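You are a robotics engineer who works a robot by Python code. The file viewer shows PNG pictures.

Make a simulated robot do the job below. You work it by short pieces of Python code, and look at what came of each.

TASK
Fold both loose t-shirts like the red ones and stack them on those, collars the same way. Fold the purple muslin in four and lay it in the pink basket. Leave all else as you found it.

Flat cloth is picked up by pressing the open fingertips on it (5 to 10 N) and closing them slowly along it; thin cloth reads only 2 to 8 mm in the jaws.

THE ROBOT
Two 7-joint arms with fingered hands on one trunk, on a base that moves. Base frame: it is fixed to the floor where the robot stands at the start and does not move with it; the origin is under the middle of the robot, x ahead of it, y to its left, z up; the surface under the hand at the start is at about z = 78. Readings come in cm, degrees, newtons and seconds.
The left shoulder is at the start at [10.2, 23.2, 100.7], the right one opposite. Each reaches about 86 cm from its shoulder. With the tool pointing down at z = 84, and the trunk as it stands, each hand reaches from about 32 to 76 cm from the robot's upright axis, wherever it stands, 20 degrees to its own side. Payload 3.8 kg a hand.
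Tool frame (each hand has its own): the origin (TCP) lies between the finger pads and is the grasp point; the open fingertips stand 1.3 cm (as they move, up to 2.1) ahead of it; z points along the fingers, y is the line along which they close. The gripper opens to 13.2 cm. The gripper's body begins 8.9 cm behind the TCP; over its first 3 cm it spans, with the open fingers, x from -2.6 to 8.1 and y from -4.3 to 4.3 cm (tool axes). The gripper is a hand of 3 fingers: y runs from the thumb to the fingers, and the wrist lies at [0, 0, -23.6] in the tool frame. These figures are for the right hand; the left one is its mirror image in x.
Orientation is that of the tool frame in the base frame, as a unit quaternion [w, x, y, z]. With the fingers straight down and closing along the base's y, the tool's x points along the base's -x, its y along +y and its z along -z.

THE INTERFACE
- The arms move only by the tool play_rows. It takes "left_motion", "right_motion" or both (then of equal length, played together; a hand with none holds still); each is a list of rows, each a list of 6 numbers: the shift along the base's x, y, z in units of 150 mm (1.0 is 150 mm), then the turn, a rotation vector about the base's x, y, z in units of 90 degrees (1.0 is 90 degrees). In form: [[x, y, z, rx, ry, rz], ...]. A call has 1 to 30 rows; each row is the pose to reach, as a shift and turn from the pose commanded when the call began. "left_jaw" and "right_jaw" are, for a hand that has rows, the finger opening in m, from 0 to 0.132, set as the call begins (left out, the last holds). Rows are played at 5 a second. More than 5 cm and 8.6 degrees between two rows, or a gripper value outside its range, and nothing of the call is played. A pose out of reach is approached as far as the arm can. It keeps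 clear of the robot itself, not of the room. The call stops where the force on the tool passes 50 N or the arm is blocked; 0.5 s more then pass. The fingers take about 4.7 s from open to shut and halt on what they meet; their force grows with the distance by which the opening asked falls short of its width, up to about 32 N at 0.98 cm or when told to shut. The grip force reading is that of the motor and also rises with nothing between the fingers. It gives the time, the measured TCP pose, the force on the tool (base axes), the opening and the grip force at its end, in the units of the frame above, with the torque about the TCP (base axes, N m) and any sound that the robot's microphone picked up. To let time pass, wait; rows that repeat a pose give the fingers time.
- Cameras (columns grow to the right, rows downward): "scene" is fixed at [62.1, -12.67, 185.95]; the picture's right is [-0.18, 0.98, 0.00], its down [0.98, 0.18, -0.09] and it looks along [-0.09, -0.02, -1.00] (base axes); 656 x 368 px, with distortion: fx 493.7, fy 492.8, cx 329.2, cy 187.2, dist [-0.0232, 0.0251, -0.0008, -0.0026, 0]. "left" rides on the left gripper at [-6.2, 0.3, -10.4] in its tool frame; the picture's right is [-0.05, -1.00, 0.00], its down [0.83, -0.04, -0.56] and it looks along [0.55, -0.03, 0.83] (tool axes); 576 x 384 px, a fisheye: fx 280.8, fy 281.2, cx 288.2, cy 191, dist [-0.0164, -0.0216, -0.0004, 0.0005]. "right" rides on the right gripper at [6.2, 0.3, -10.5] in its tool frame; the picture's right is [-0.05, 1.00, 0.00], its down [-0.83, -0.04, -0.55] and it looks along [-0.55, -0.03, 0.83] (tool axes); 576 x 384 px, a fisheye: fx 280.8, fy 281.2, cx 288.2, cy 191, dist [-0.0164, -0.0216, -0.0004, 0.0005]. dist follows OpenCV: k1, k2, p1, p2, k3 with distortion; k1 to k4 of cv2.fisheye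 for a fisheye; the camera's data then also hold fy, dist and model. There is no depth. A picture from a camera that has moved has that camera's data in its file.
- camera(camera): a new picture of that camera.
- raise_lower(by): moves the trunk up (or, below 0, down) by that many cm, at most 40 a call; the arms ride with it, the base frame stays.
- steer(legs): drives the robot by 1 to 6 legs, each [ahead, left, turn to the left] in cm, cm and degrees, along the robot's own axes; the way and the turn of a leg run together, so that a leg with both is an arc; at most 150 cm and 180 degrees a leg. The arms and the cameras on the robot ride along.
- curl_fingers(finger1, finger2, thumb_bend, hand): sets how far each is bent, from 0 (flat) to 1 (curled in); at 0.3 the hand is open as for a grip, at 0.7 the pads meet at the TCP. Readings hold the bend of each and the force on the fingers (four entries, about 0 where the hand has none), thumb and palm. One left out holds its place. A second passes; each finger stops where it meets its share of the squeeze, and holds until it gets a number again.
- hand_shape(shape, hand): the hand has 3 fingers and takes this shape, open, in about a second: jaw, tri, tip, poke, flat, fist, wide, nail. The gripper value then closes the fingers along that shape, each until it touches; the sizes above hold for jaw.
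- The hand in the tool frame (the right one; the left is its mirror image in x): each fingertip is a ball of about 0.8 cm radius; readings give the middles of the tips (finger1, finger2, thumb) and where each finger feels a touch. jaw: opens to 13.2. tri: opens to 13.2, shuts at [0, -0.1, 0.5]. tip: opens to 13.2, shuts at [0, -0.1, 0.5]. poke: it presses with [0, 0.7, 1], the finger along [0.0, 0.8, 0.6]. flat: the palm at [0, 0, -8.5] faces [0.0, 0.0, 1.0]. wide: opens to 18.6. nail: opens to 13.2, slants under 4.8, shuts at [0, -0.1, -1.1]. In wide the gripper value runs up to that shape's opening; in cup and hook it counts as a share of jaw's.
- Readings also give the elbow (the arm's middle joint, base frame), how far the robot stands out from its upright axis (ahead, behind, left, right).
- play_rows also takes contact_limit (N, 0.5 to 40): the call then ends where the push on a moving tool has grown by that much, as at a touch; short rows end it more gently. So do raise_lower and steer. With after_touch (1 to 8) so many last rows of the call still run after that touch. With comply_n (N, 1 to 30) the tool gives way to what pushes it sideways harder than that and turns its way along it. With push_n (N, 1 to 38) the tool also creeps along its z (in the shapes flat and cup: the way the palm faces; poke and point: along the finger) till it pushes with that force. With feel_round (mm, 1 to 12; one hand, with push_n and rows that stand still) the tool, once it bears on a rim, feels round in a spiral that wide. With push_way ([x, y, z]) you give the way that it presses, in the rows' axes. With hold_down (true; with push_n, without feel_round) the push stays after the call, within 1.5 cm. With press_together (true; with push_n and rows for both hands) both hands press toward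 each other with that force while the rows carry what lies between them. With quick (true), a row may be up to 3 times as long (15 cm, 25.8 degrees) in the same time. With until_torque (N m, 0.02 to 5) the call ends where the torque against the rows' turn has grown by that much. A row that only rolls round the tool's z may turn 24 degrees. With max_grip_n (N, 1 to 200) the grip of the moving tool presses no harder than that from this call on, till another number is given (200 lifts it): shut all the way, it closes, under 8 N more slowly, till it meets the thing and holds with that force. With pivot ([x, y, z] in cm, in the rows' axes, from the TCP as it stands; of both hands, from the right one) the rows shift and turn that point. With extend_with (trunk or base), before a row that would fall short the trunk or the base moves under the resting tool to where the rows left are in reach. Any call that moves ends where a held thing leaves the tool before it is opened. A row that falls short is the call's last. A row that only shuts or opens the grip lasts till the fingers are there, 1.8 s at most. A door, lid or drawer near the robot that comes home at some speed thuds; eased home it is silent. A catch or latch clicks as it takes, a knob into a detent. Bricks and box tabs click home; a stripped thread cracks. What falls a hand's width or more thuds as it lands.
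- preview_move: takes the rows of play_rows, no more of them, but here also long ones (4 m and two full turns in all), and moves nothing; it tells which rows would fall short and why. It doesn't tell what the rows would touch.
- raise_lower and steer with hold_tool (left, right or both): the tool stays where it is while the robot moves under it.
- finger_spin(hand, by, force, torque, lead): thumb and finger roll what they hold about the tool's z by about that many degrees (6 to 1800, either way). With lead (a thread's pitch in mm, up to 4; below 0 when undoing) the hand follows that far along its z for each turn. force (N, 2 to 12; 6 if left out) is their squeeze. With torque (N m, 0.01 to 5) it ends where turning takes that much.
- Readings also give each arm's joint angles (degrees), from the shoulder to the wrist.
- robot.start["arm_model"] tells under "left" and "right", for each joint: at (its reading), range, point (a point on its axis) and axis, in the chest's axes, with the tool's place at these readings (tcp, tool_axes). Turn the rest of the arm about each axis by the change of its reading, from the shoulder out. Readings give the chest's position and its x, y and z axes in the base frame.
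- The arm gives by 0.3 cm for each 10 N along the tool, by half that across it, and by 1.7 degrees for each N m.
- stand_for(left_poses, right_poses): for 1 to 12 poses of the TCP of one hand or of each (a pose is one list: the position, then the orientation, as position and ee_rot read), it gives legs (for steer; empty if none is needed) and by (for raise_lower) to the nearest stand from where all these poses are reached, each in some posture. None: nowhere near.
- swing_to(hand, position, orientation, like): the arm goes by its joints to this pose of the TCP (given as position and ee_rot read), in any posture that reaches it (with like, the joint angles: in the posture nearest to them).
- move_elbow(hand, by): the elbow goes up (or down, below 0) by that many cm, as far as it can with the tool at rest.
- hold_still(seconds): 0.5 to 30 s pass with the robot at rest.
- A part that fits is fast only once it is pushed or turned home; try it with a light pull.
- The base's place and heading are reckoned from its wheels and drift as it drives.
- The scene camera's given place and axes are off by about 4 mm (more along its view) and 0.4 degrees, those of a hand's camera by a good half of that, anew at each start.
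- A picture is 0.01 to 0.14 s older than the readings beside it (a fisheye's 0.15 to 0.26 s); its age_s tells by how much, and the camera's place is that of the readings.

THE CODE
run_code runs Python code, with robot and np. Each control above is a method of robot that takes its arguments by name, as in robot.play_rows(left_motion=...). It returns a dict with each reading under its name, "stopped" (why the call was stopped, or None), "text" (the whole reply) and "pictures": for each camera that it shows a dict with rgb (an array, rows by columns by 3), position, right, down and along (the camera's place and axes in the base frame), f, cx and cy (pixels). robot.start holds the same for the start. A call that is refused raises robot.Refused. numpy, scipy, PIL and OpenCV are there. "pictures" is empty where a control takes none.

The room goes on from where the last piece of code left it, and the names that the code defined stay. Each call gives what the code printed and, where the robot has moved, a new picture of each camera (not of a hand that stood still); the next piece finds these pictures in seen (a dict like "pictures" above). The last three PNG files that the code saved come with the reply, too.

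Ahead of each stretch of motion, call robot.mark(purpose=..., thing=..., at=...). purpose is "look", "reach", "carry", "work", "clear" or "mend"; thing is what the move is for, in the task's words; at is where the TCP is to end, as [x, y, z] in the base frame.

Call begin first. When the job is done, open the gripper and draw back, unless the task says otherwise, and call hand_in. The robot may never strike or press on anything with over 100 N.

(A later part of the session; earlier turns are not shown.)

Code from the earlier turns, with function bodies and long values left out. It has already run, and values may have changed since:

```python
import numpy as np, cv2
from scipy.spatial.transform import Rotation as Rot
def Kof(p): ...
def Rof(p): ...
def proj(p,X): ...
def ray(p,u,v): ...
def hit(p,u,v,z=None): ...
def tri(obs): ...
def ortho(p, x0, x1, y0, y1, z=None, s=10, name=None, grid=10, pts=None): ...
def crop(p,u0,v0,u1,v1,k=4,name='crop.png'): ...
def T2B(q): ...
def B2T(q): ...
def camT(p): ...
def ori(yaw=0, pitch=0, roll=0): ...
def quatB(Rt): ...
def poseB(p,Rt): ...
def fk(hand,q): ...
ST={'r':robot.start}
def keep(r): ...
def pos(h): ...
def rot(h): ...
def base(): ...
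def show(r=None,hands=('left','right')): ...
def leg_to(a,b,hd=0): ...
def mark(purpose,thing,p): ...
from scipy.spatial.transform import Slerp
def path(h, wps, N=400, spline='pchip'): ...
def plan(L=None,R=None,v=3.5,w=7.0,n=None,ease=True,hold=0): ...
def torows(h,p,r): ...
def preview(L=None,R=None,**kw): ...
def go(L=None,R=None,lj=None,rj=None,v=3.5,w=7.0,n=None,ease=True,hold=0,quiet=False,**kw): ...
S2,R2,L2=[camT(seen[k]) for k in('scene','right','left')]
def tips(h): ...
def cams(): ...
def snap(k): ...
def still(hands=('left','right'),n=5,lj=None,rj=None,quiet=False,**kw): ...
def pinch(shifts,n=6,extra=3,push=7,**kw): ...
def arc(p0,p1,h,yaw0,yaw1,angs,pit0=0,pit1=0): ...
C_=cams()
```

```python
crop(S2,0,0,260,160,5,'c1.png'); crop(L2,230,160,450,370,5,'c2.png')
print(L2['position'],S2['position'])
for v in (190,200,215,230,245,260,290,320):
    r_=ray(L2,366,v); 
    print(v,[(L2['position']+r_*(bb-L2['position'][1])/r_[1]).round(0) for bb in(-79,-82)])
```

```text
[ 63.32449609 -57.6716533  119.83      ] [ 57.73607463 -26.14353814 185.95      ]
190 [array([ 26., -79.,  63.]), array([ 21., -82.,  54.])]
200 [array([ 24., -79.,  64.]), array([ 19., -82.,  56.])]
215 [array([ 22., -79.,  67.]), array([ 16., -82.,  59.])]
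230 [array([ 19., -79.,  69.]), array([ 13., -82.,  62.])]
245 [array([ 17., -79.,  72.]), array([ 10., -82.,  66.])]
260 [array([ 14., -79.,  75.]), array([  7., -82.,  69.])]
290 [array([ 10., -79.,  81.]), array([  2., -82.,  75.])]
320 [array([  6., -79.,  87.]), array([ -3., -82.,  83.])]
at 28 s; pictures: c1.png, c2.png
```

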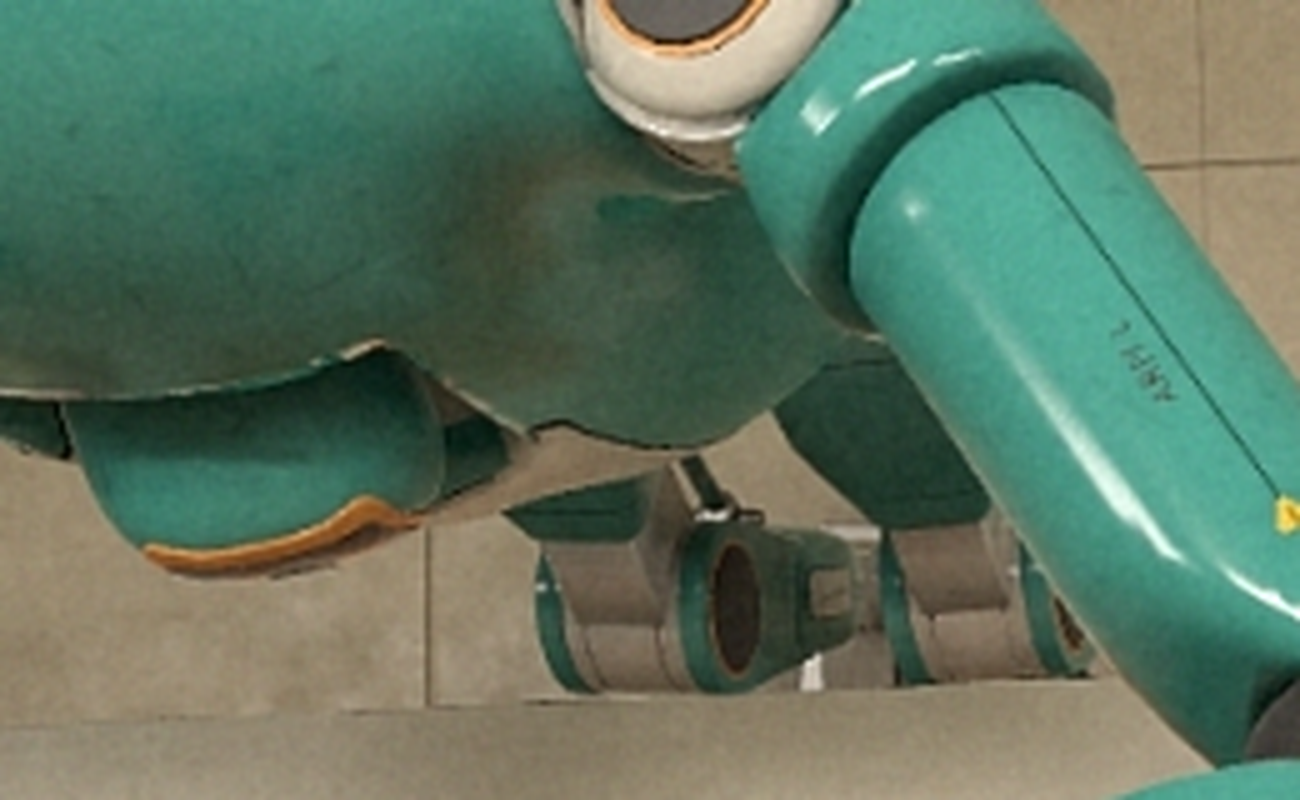

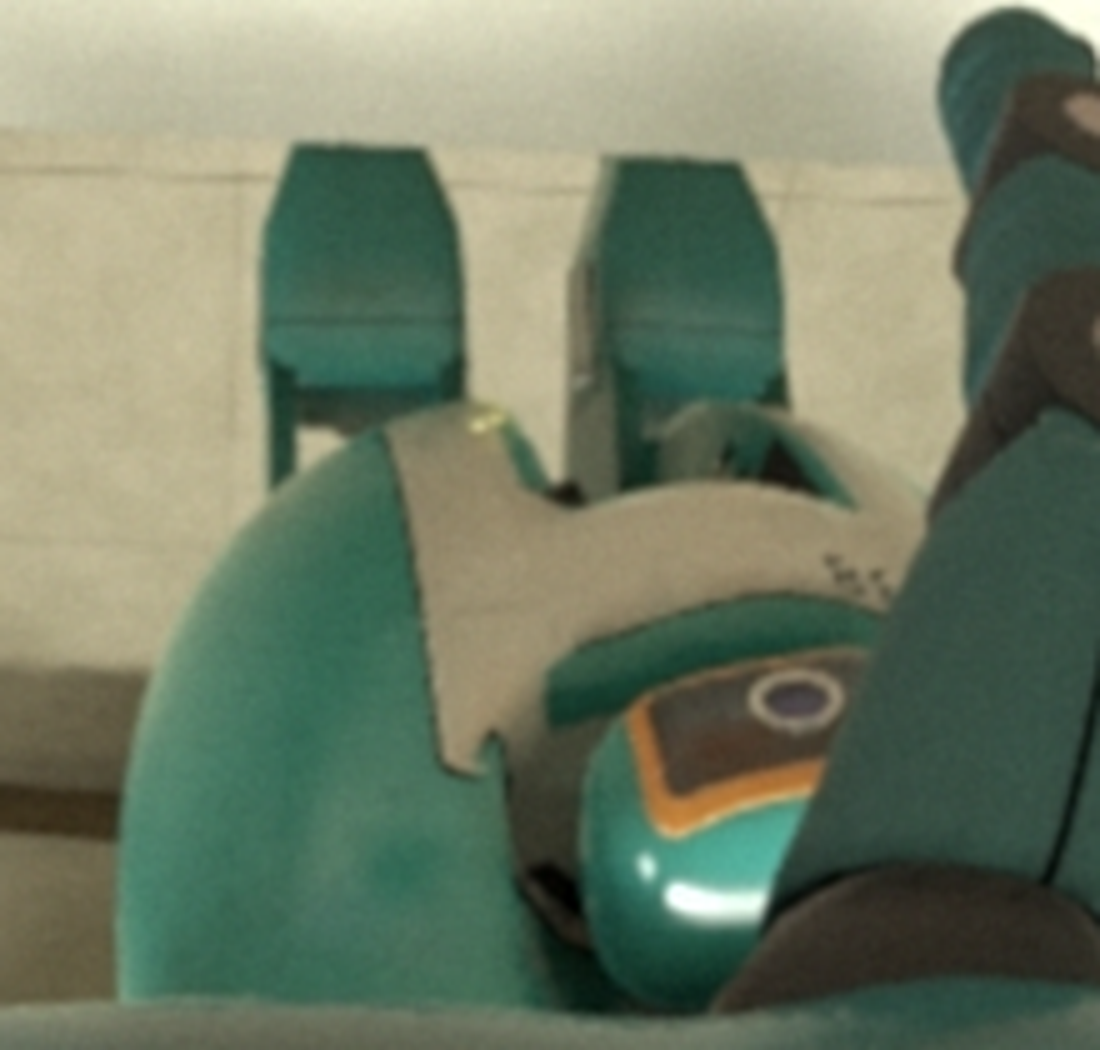

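```python
def virt(wps,vb,dz=0):
    if wps is None: return None
    a0,b0,h0=base(); Rz=Rot.from_euler('z',h0-vb[2],degrees=True).as_matrix()
    return [(Rz@(np.array(p,float)-[vb[0],vb[1],0])+[a0,b0,-dz],None if R is None else Rz@R) for p,R in wps]
def pv(L=None,R=None,vb=None,dz=0,k=2):
    # rows = the waypoints themselves (k sub-steps each)
    a={}
    for h,w in(('left',L),('right',R)):
        if w is None: continue
        if vb is not None: w=virt(w,vb,dz)
        Ps,Rs=path(h,w); t=np.arange(len(Ps)); tt=np.arange(1,(len(Ps)-1)*k+1)/k
        a[h+'_motion']=torows(h,np.stack([np.interp(tt,t,Ps[:,i]) for i in range(3)],1),Slerp(t,Rs)(tt))
    x=robot.preview_move(**a); print(vb,'|',' '.join(l for l in x['text'].split('\n') if 'fingertips' not in l)); return x
for vb in([23,-73,0],[24,-74,0],[24,-70,-10],[25,-76,-8]):
    pv(L=[([86,-58.8,84],ori(-100)),([88.8,-58.8,79.3],ori(-105)),([78,-58,89],ori(-90,15)),([64,-58,80.4],ori(-70,30))],
       R=[([81,-88,84],ori(-90)),([81.7,-88,79.3],ori(-90)),([78,-88,83],ori(-90,15)),([73,-88,80.4],ori(-90,30))],vb=vb)
print()
for vb in([24,-74,0],[24,-64,-15],[24,-58,-30],[24,-62,-25]):
    pv(L=[([73.5,-80,88],ori(-30)),([73.5,-88.5,79.5],ori(0)),([73.5,-70,90],ori(0,-10)),([73.5,-49,81],ori(0,-10))],
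       R=[([61,-88,88],ori(-30)),([61,-88.5,79.5],ori(0)),([61,-70,90],ori(0,15)),([61,-49,81],ori(0,15))],vb=vb)
```

```text
[23, -73, 0] | every row is in reach
[24, -74, 0] | every row is in reach
[24, -70, -10] | every row is in reach
[25, -76, -8] | left hand would fall short: row 8 (row 8: joint 4 at its end (1 is at the shoulder); short by 2.7 cm and 4.0 degrees; the last pose is in reach with the trunk moved by -35.0 cm; with extend_with the robot looks for a place from which the rows are in reach)

[24, -74, 0] | every row is in reach
[24, -64, -15] | every row is in reach
[24, -58, -30] | every row is in reach
[24, -62, -25] | every row is in reach
at 28 s; pictures: scene
```

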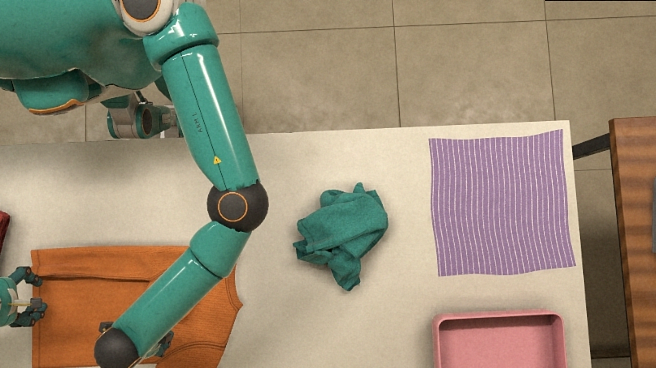

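```python
mark('reach','orange t-shirt',[88.8,-58.8,79.4])
r=keep(robot.steer(legs=[[8.2,0,0]])); show()
```

```text
t 29.7 stopped: None base [ 23.8 -73.6  -0.5] chest [ 41.5 -66.  113.8]
  left [ 82.75 -60.14  81.98] z-axis [-0. -0. -1.] y-axis [ 0.97 -0.26 -0.  ] F [ 0.4 -0.1  0. ] open 3.11 grip 0.0 q [91.6, 42.3, -71.9, 70.7, -96.4, 83.3, -146.8] elb [ 61. -40. 110.]
  right [ 75.69 -87.54  81.93] z-axis [-0.  0. -1.] y-axis [ 1. -0. -0.] F [ 0.2  0.1 -0.4] open 3.15 grip 0.0 q [90.0, 50.0, -74.3, 91.5, 83.3, -81.7, 60.7] elb [  59. -112.  110.]
at 30 s; pictures: scene, right, left
```

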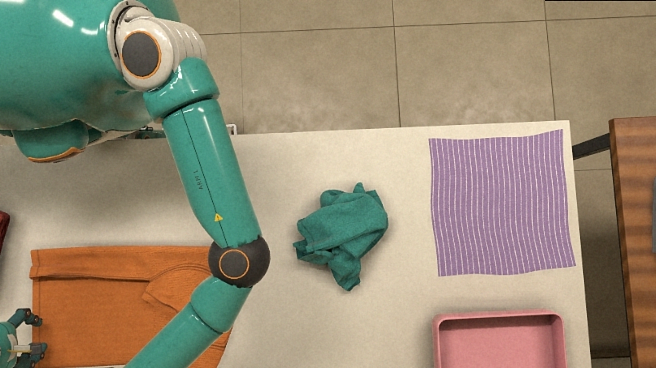

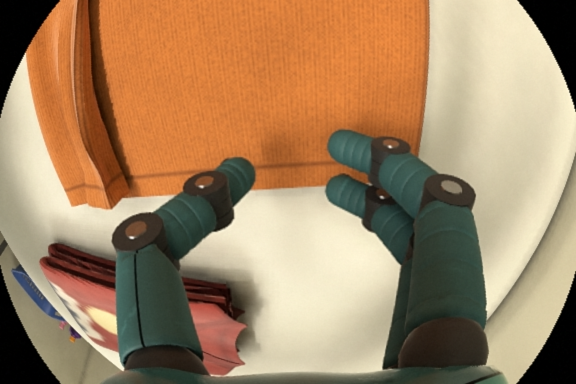

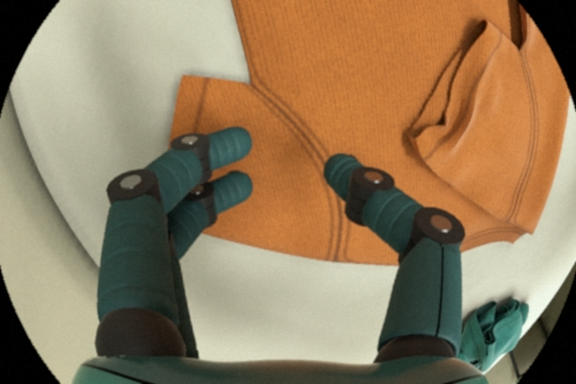

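```python
C_=cams()
ortho(C_['left'],55,100,-75,-35,z=78.1,s=20,name='o_left.png',grid=5)
ortho(C_['right'],55,95,-105,-70,z=78.1,s=20,name='o_right.png',grid=5)
```

```text
at 30 s; pictures: o_left.png, o_right.png
```

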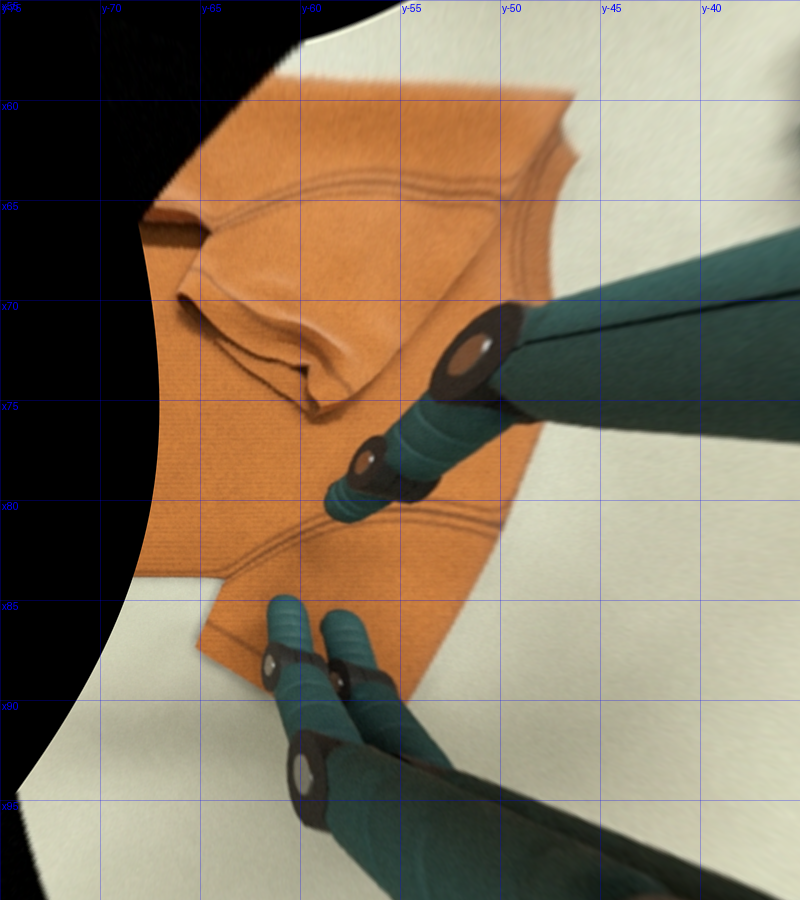

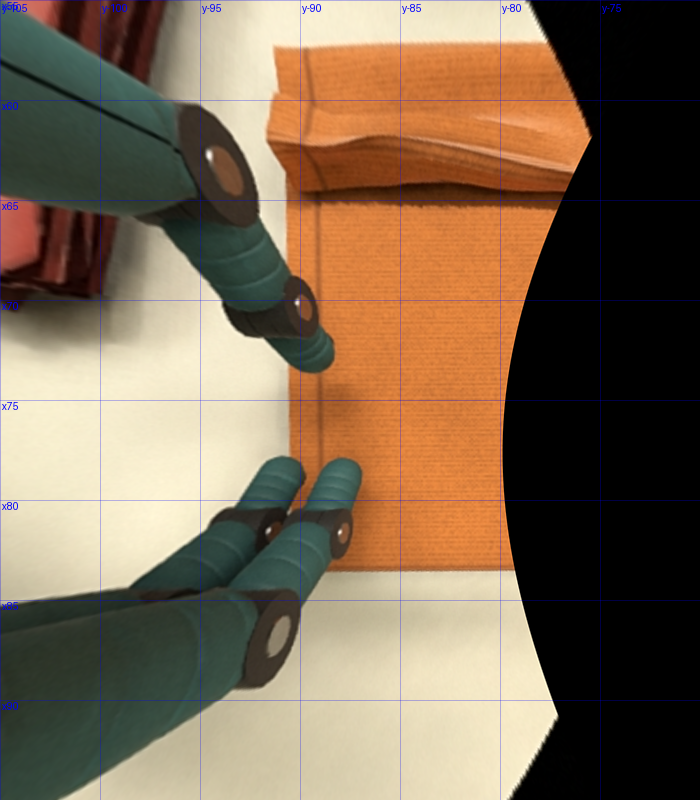

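```python
Lw=[([87.5,-59,81.5],ori(-110)),([89.4,-58.6,80.0],ori(-113))]; Rw=[([80,-88,81.5],ori(-90)),([81.8,-88,80.0],ori(-90))]
x=pv(L=Lw+[([89.4,-58.6,79.0],ori(-113))],R=Rw+[([81.8,-88,79.0],ori(-90))])
if 'fall short' not in x['text']:
    mark('reach','orange t-shirt',[89.4,-58.6,79.3])
    go(L=Lw,R=Rw,v=2.5,quiet=True)
    still(n=6,push_n=7)
```

```text
None | left hand would fall short: row 4, 5, 6 (row 4: joint 7 at its end (1 is at the shoulder); short by 0.3 cm and 0.0 degrees; another posture of the arm reaches the last pose; with extend_with the robot looks for a place from which the rows are in reach)
at 30 s; pictures: scene
```

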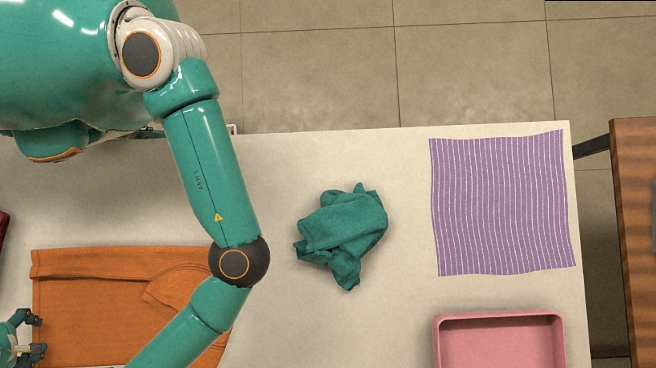

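```python
Lw=[([87.3,-59.3,81.5],ori(-105)),([89.1,-58.9,80.0],ori(-105))]; Rw=[([80,-88,81.5],ori(-90)),([81.8,-88,80.0],ori(-90))]
x=pv(L=Lw+[([89.1,-58.9,79.0],ori(-105))],R=Rw+[([81.8,-88,79.0],ori(-90))])
if 'fall short' not in x['text']:
    mark('reach','orange t-shirt',[89.1,-58.9,79.3])
    go(L=Lw,R=Rw,v=2.5,quiet=True)
    still(n=6,push_n=7)
```

```text
None | every row is in reach
t 32.6 stopped: None base [ 23.8 -73.6  -0.5] chest [ 41.3 -66.  113.8]
  left [ 89.05 -58.89  79.24] z-axis [ 0.  0. -1.] y-axis [ 0.97 -0.26  0.  ] F [ 0.3 -0.2  8.4] open 3.15 grip 0.1 q [93.7, 29.2, -72.3, 38.5, -95.7, 80.2, -166.1] elb [ 62. -47. 108.]
  right [ 81.76 -87.97  79.36] z-axis [-0.01  0.   -1.  ] y-axis [ 1.   -0.01 -0.01] F [-0.7 -0.5  7.9] open 3.18 grip 0.1 q [89.9, 41.7, -74.0, 70.5, 83.3, -80.2, 47.7] elb [  60. -108.  108.]
at 33 s; pictures: scene, right, left
```

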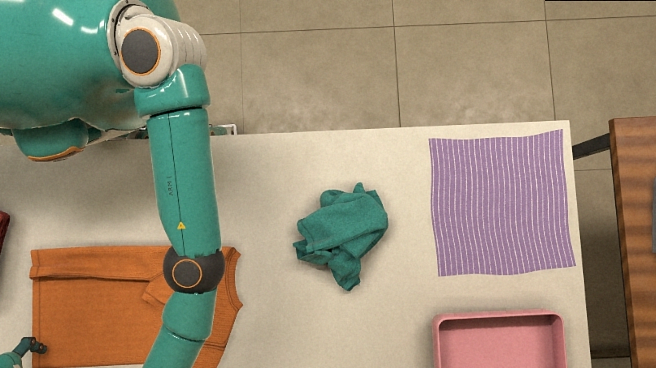

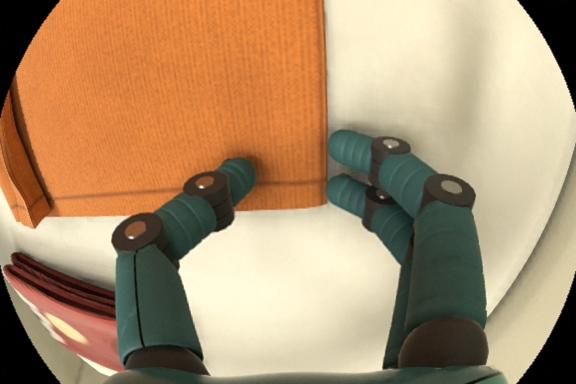

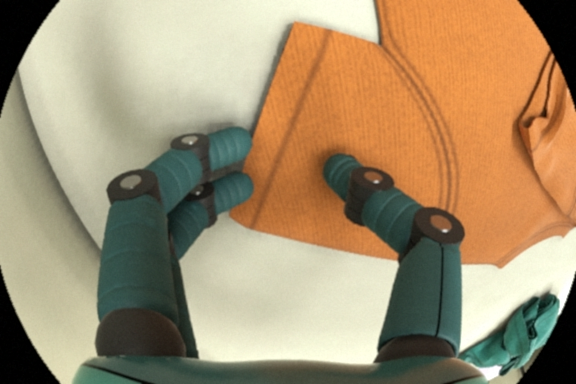

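```python
mark('work','orange t-shirt',[87.7,-58.5,79.3])
r=pinch({'left':-1.5*rot('left')[:,1]*[1,1,0],'right':-1.5*rot('right')[:,1]*[1,1,0]},n=5,extra=3)
```

```text
t 34.8 stopped: None base [ 23.8 -73.6  -0.5] chest [ 41.4 -66.  113.8]
  left [ 87.61 -58.58  79.25] z-axis [ 0.  0. -1.] y-axis [ 0.97 -0.26  0.  ] F [ 0.2 -0.4  5.9] open 0.0 grip 32.4 q [92.2, 33.8, -72.5, 48.4, -96.1, 80.2, -161.0] elb [ 62. -45. 108.]
  right [ 80.27 -87.97  79.35] z-axis [-0.  0. -1.] y-axis [ 1.   -0.01 -0.  ] F [-0.7 -0.4  6.6] open 0.0 grip 31.8 q [89.0, 43.9, -73.9, 76.2, 82.4, -80.1, 51.1] elb [  60. -109.  108.]
left [[-1.3, 0.39, 0.59], [1.23, 0.53, 0.52], [-0.06, -0.78, 0.36]] [0.1, 0.1, 0.0, 0.0, 0.0, 0.0]
right [[1.18, 0.47, 0.52], [-1.19, 0.31, 0.49], [0.01, -0.78, 0.23]] [0.0, 0.0, 0.0, 0.0, 0.0, 0.0]
at 35 s; pictures: scene, right, left
```

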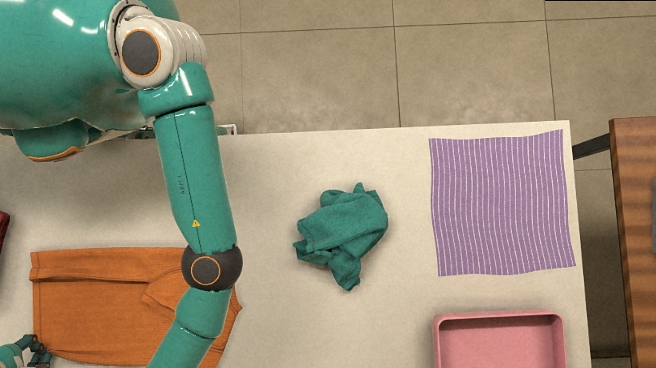

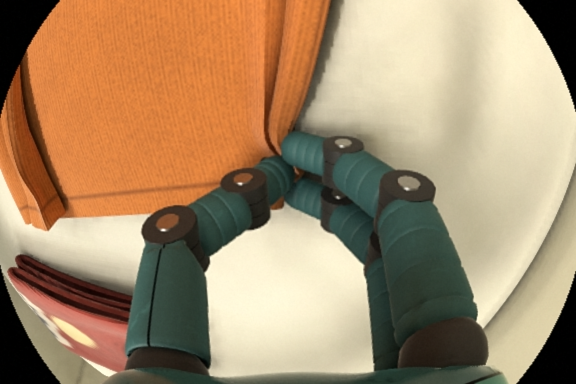

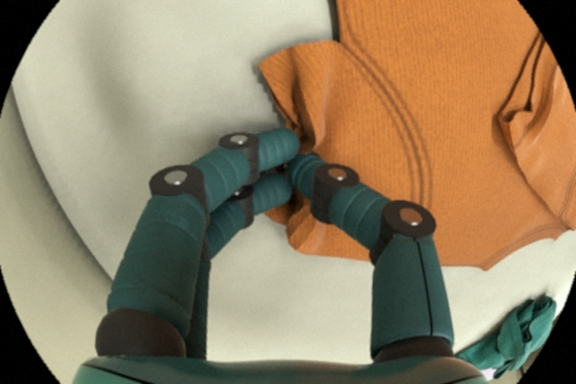

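```python
pl,pr=pos('left'),pos('right')
EL=[67.3,-58.4,81.0]; ER=[72.5,-88,80.6]
mark('work','orange t-shirt',EL)
an=[20,40,60,80,100,120,140,160,180]
r=go(L=arc(pl,EL,8.2,-105,-72,an,0,20),R=arc(pr,ER,3.5,-90,-90,an,0,20),v=2.2)
sc=snap('scene'); ortho(sc,45,90,-100,-35,z=78.1,s=18,name='o_scene.png',grid=5)
ortho(snap('left'),55,90,-75,-35,z=78.3,s=20,name='o_left.png',grid=5)
ortho(snap('right'),55,90,-105,-70,z=78.3,s=20,name='o_right.png',grid=5)
```

```text
t 39.1 stopped: None base [ 23.8 -73.6  -0.5] chest [ 41.4 -66.  113.8]
  left [ 67.23 -58.35  80.7 ] z-axis [ 0.34 -0.   -0.94] y-axis [0.89 0.31 0.32] F [ 0.2 -0.4  0.5] open 0.0 grip 32.4 q [77.7, 61.3, -74.2, 128.9, -129.0, 81.2, -72.9] elb [ 54. -29. 108.]
  right [ 72.49 -88.01  80.34] z-axis [ 0.35 -0.01 -0.94] y-axis [0.94 0.   0.35] F [-0.  -0.1  0.2] open 0.0 grip 32.3 q [83.2, 56.9, -77.1, 116.8, 54.5, -76.4, 83.0] elb [  56. -116.  109.]
at 40 s; pictures: scene, right, left, o_scene.png, o_left.png, o_right.png
```

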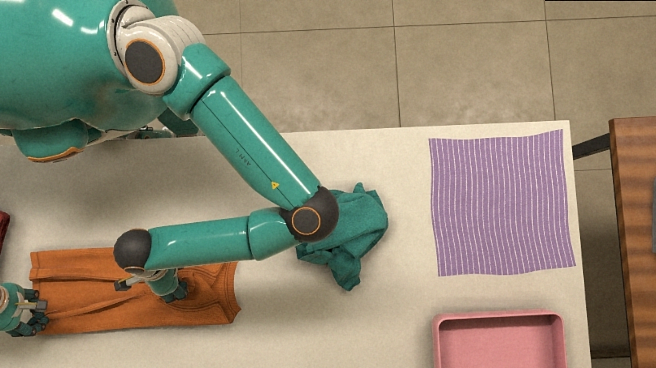

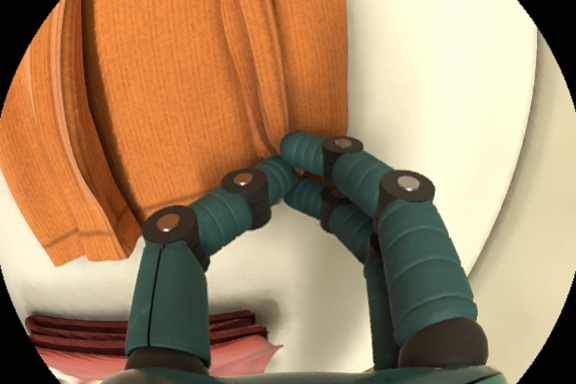

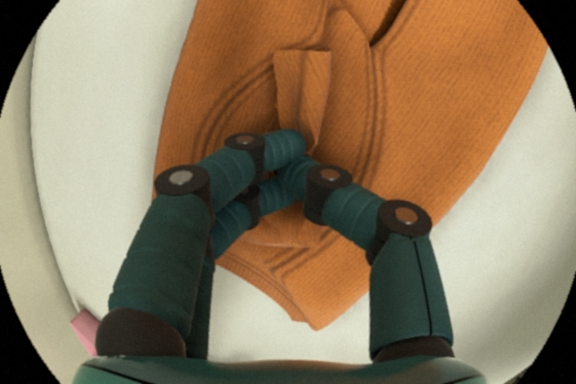

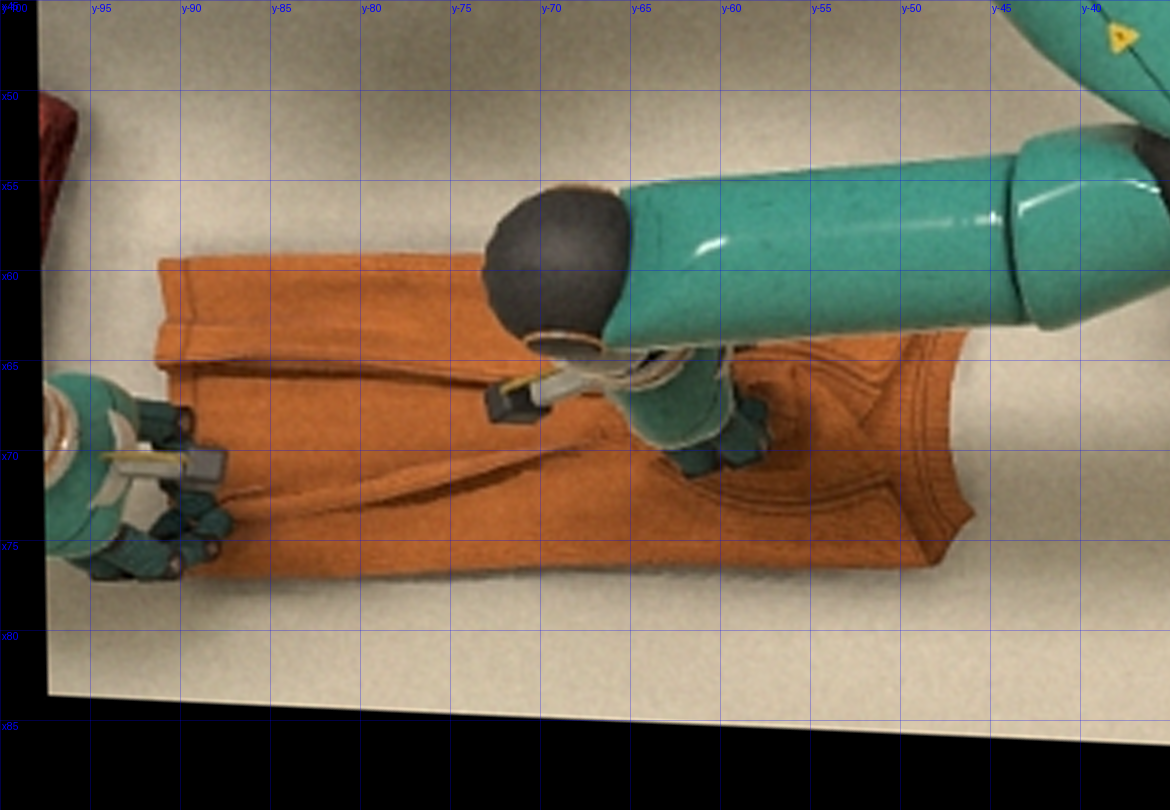

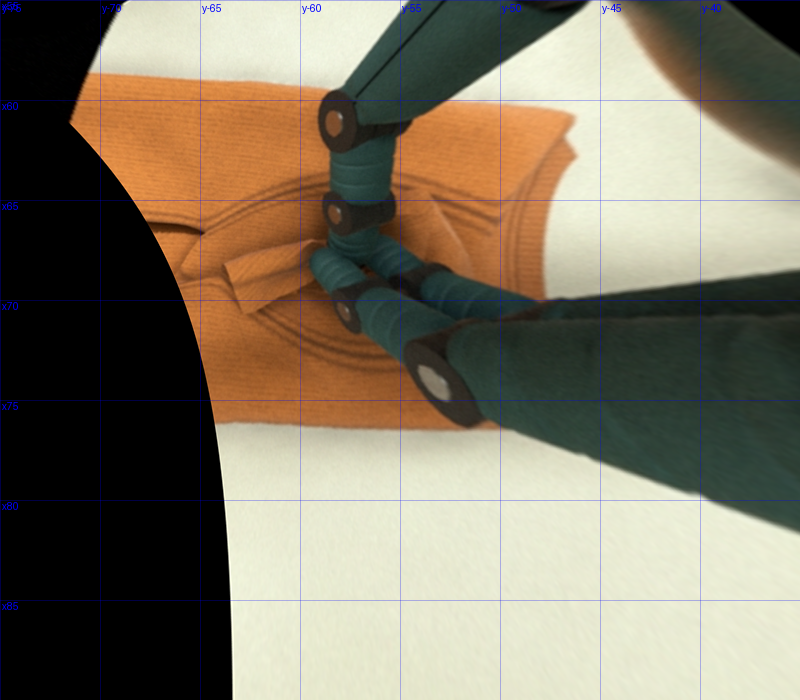

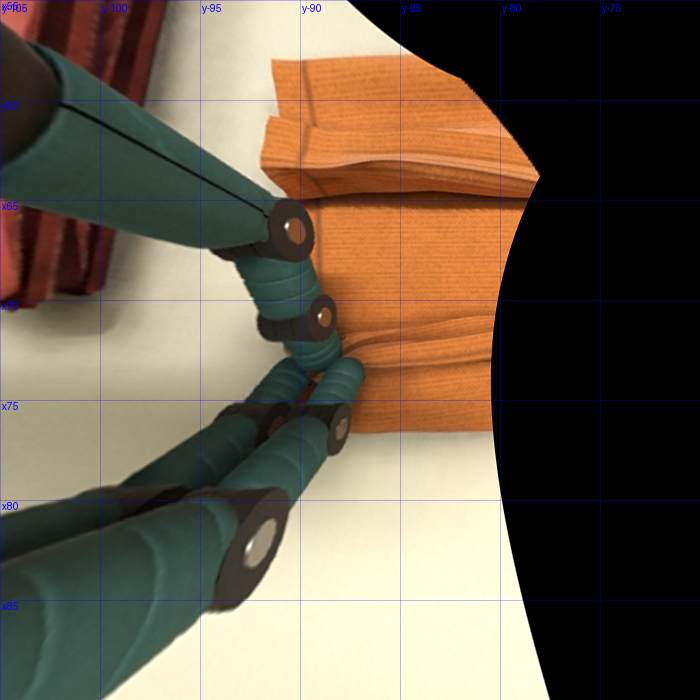

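```python
mark('clear','orange t-shirt',[61,-59.5,83])
r=go(L=[([66.4,-58.6,80.7],ori(-72,6))],R=[([71.6,-88,80.3],ori(-90,6))],lj=3.2,rj=3.2,n=4,ease=False,quiet=True)
r=go(L=[([63.3,-59.5,80.7],ori(-72,-2)),([60.8,-60.2,81.2],ori(-70,-2)),([61,-61,85],ori(-60,0))],R=[([68.8,-88,80.3],ori(-90,-2)),([66.3,-88,80.7],ori(-90,-2)),([64,-88,85],ori(-75,0))],v=1.8)
sc=snap('scene'); ortho(sc,45,90,-100,-35,z=78.1,s=18,name='o_scene.png',grid=5)
```

```text
t 43.5 stopped: None base [ 23.8 -73.6  -0.5] chest [ 41.4 -66.  113.8]
  left [ 60.98 -60.95  84.97] z-axis [-0. -0. -1.] y-axis [ 0.87  0.5  -0.  ] F [ 0.5 -0.2 -0.2] open 3.29 grip 0.2 q [83.6, 58.1, -67.7, 127.0, -100.1, 88.8, -63.0] elb [ 57. -31. 110.]
  right [ 63.99 -88.01  84.93] z-axis [ 0. -0. -1.] y-axis [ 0.97  0.26 -0.  ] F [-0.1  0.2 -0.2] open 3.33 grip 0.1 q [88.5, 60.3, -73.0, 121.1, 82.5, -84.3, 64.9] elb [  56. -117.  112.]
at 43 s; pictures: scene, right, left, o_scene.png
```

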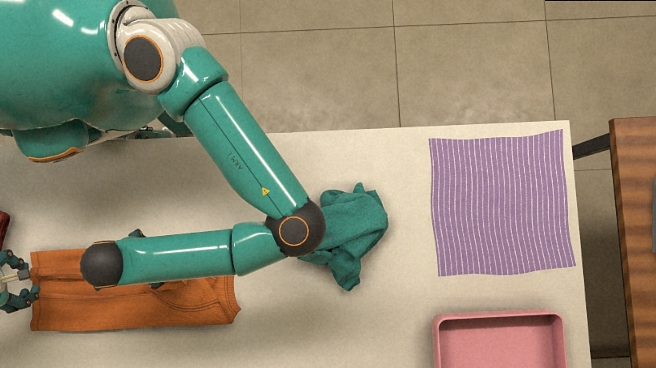

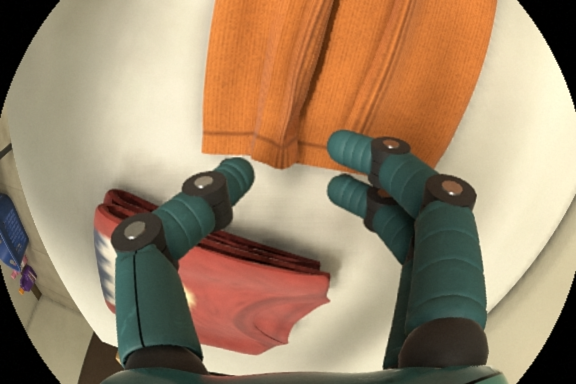

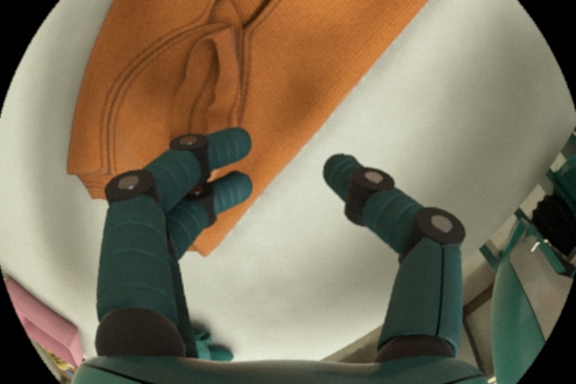

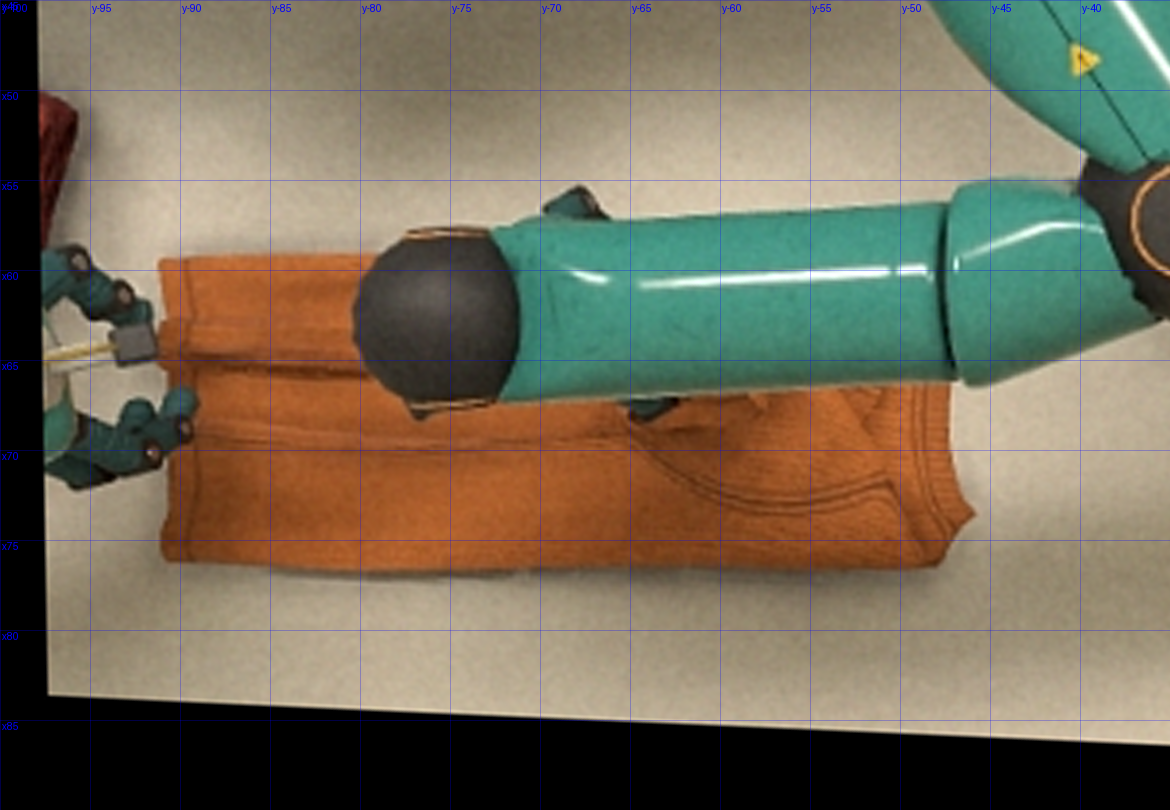

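```python
C_=cams()
ortho(C_['left'],50,85,-75,-35,z=78.6,s=24,name='o_left.png',grid=5)
ortho(C_['right'],50,85,-105,-70,z=78.4,s=24,name='o_right.png',grid=5)
crop(C_['left'],60,0,330,270,4,'c1.png')
```

```text
at 43 s; pictures: o_left.png, o_right.png, c1.png
```

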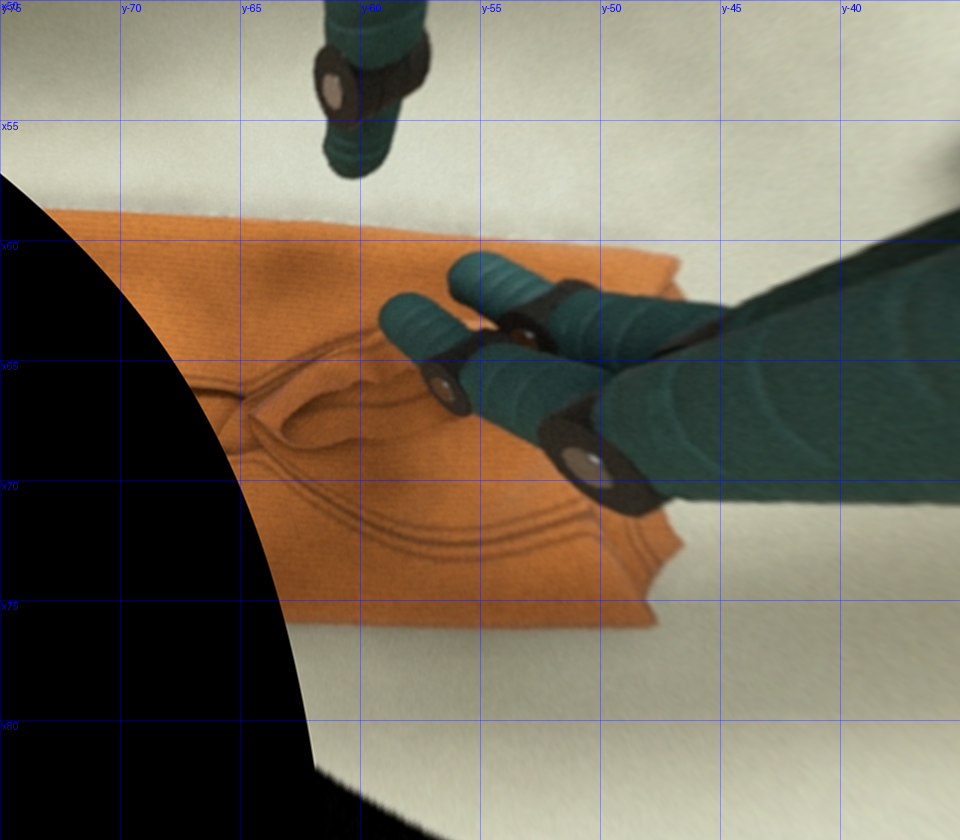

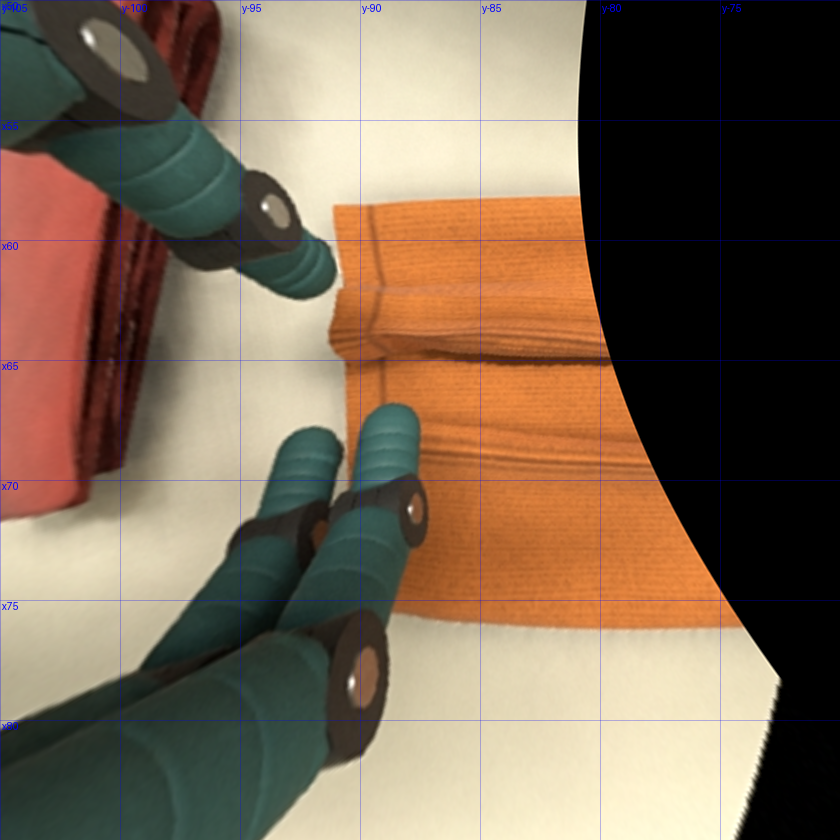

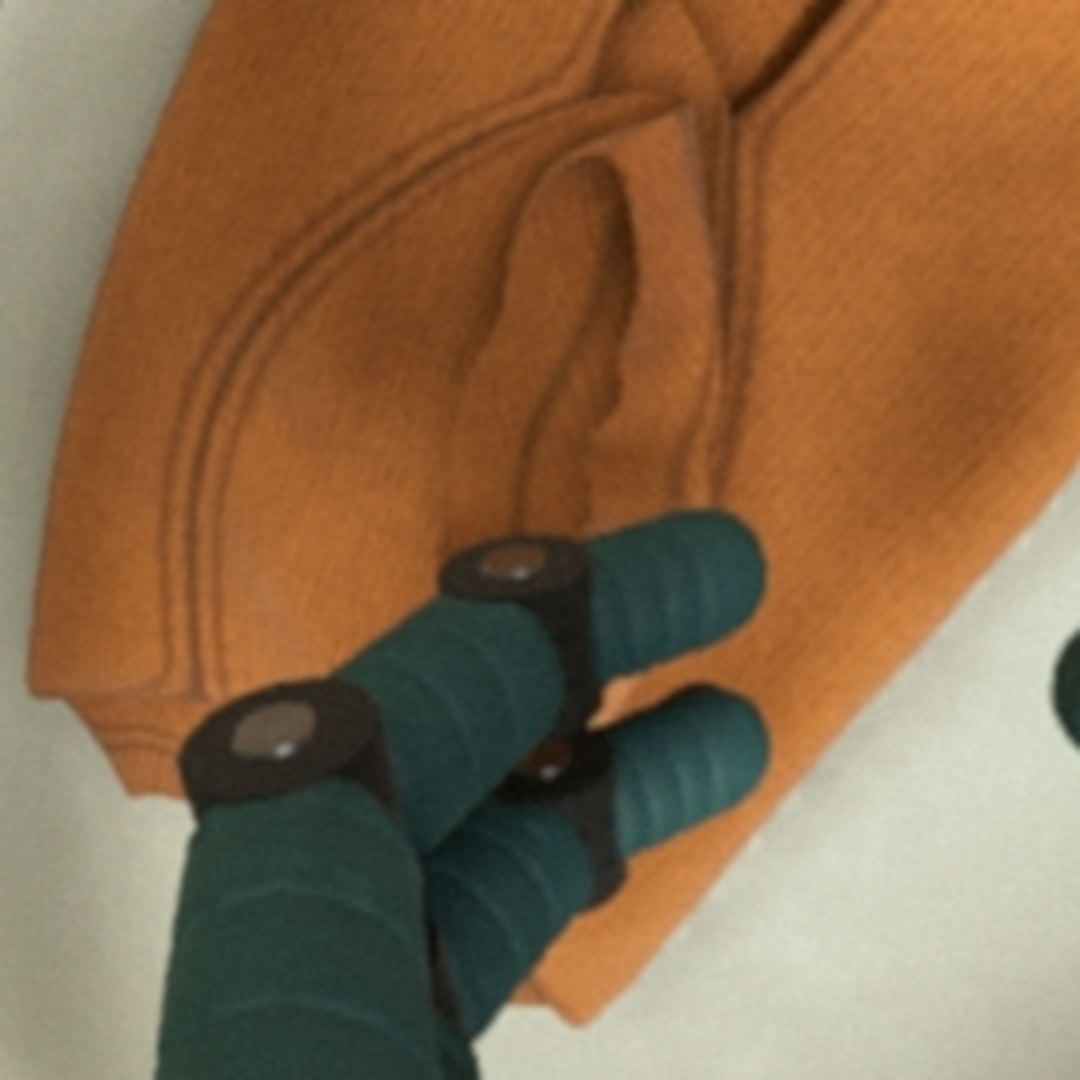

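```python
def hemplan(pL,pR):
    L=[([70,-75,88],ori(-30,pL)),([72.7,-88,84],ori(0,pL)),([72.7,-88.2,79.4],ori(0,pL)),([72.7,-80,87],ori(0,pL)),([72.9,-68,91],ori(0,pL-4)),([73.2,-57,87],ori(0,pL-6,-10)),([73.3,-50.5,81.5],ori(0,pL-6,-20)),([73.3,-44,82.5],ori(0,pL-6,0))]
    R=[([62,-88,86],ori(-35,pR)),([61.2,-88,84],ori(0,pR)),([61.2,-88.2,79.4],ori(0,pR)),([61.2,-80,87],ori(0,pR+4)),([61.4,-68,91],ori(0,pR+10)),([61.7,-57,87],ori(0,pR+14,-10)),([61.8,-50.5,81.5],ori(0,pR+14,-20)),([61.8,-44,82.5],ori(0,pR+14,0))]
    return L,R
for vb in(None,[24,-66,-10],[23,-60,-20],[22,-58,-30]):
  for pL,pR in((0,0),(-4,6)):
    L,R=hemplan(pL,pR); pv(L,R,vb=vb,k=3)
```

```text
None | right hand would fall short: row 21, 22 (row 21: joint 2 at its end (1 is at the shoulder); short by 0.9 cm and 1.0 degrees; the last pose is in reach with the trunk moved by -25.0 cm; with extend_with the robot looks for a place from which the rows are in reach)
None | right hand would fall short: row 21, 22 (row 21: joint 2 at its end (1 is at the shoulder); short by 0.6 cm and 1.0 degrees; the last pose is in reach with the trunk moved by -25.0 cm; with extend_with the robot looks for a place from which the rows are in reach)
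[24, -66, -10] | every row is in reach
[24, -66, -10] | every row is in reach
[23, -60, -20] | every row is in reach
[23, -60, -20] | every row is in reach
[22, -58, -30] | every row is in reach
[22, -58, -30] | every row is in reach
at 43 s; pictures: scene
```

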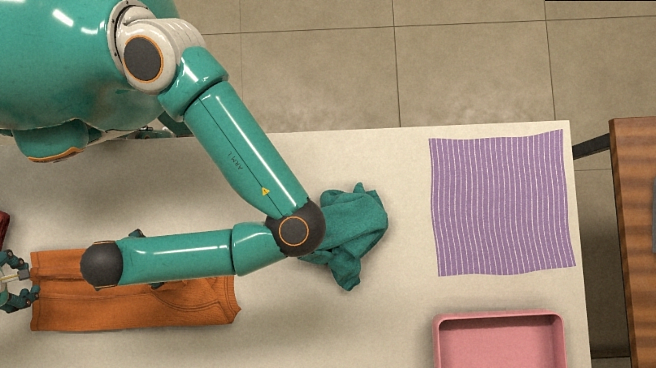

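```python
for d in(12,10,8,4):
    print(d); pv(L=[([67+d/2,-70,86],ori(-30)),([67+d/2,-75,82],ori(0))],R=[([67-d/2,-80,86],ori(-30)),([67-d/2,-75,82],ori(0))])
```

```text
12
None | every row is in reach
10
None | every row is in reach
8
None | every row is in reach
4
None | left hand would fall short: row 3 (row 3: the arm would meet the other arm; short by 0.9 cm and 4.0 degrees; another posture of the arm reaches the last pose; with extend_with the robot looks for a place from which the rows are in reach) right hand would fall short: row 3 (row 3: the arm would meet the other arm; short by 0.9 cm and 4.0 degrees; another posture of the arm reaches the last pose; with extend_with the robot looks for a place from which the rows are in reach)
at 43 s; pictures: scene
```

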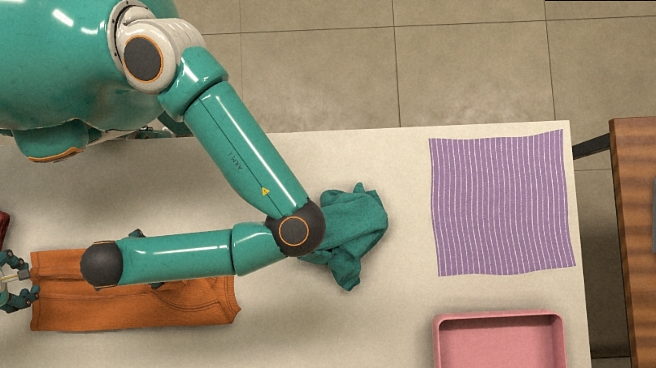

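```python
mark('reach','orange t-shirt',[61.3,-88.2,79.5])
r=keep(robot.steer(legs=[leg_to(23,-63,-15)])); show()
L=[([69.5,-74,88],ori(-35,-2)),([72.5,-86,85],ori(-5,-2)),([72.5,-88,82.5],ori(0,-2))]
R=[([60,-87.5,85.5],ori(-50,2)),([61.2,-88,84],ori(-8,3)),([61.2,-88,82.5],ori(0,3))]
x=pv(L,R)
if 'fall short' not in x['text']:
    go(L,R,lj=4.5,rj=4.5)
    ortho(snap('scene'),45,90,-100,-35,z=78.3,s=18,name='o_scene.png',grid=5)
    ortho(snap('left'),52,82,-100,-70,z=78.4,s=24,name='o_left.png',grid=5,pts=tips('left'))
    ortho(snap('right'),52,82,-100,-70,z=78.4,s=24,name='o_right.png',grid=5,pts=tips('right'))
```

```text
t 45.3 stopped: None base [ 23.5 -62.8 -15.1] chest [ 38.3 -56.3 113.8]
  left [ 62.09 -60.11  84.98] z-axis [-0. -0. -1.] y-axis [ 0.96  0.26 -0.  ] F [-0.  -0.2  0. ] open 3.29 grip 0.0 q [83.7, 58.1, -67.7, 127.0, -100.1, 88.8, -63.1] elb [ 65. -30. 110.]
  right [ 58.19 -87.    84.97] z-axis [-0. -0. -1.] y-axis [ 1.    0.01 -0.  ] F [-0.2  0.3  0. ] open 3.33 grip 0.1 q [88.5, 60.2, -73.0, 121.0, 82.5, -84.3, 64.9] elb [  43. -113.  112.]
None | every row is in reach
t 48.9 stopped: None base [ 23.5 -62.8 -15.1] chest [ 38.2 -56.3 113.9]
  left [ 72.45 -88.06  82.47] z-axis [-0.03 -0.   -1.  ] y-axis [ 0.  1. -0.] F [ 0.3 -0.1 -0.1] open 4.51 grip 0.1 q [101.5, 3.6, -69.3, 38.9, -99.9, 86.1, -19.6] elb [ 61. -61. 109.]
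  right [ 61.2  -88.06  82.47] z-axis [ 0.05  0.   -1.  ] y-axis [0. 1. 0.] F [-0.1 -0.7 -0.1] open 4.48 grip 0.1 q [88.7, 59.5, -77.5, 115.7, 78.6, -78.1, -28.2] elb [  43. -112.  112.]
at 49 s; pictures: scene, right, left, o_scene.png, o_left.png, o_right.png
```

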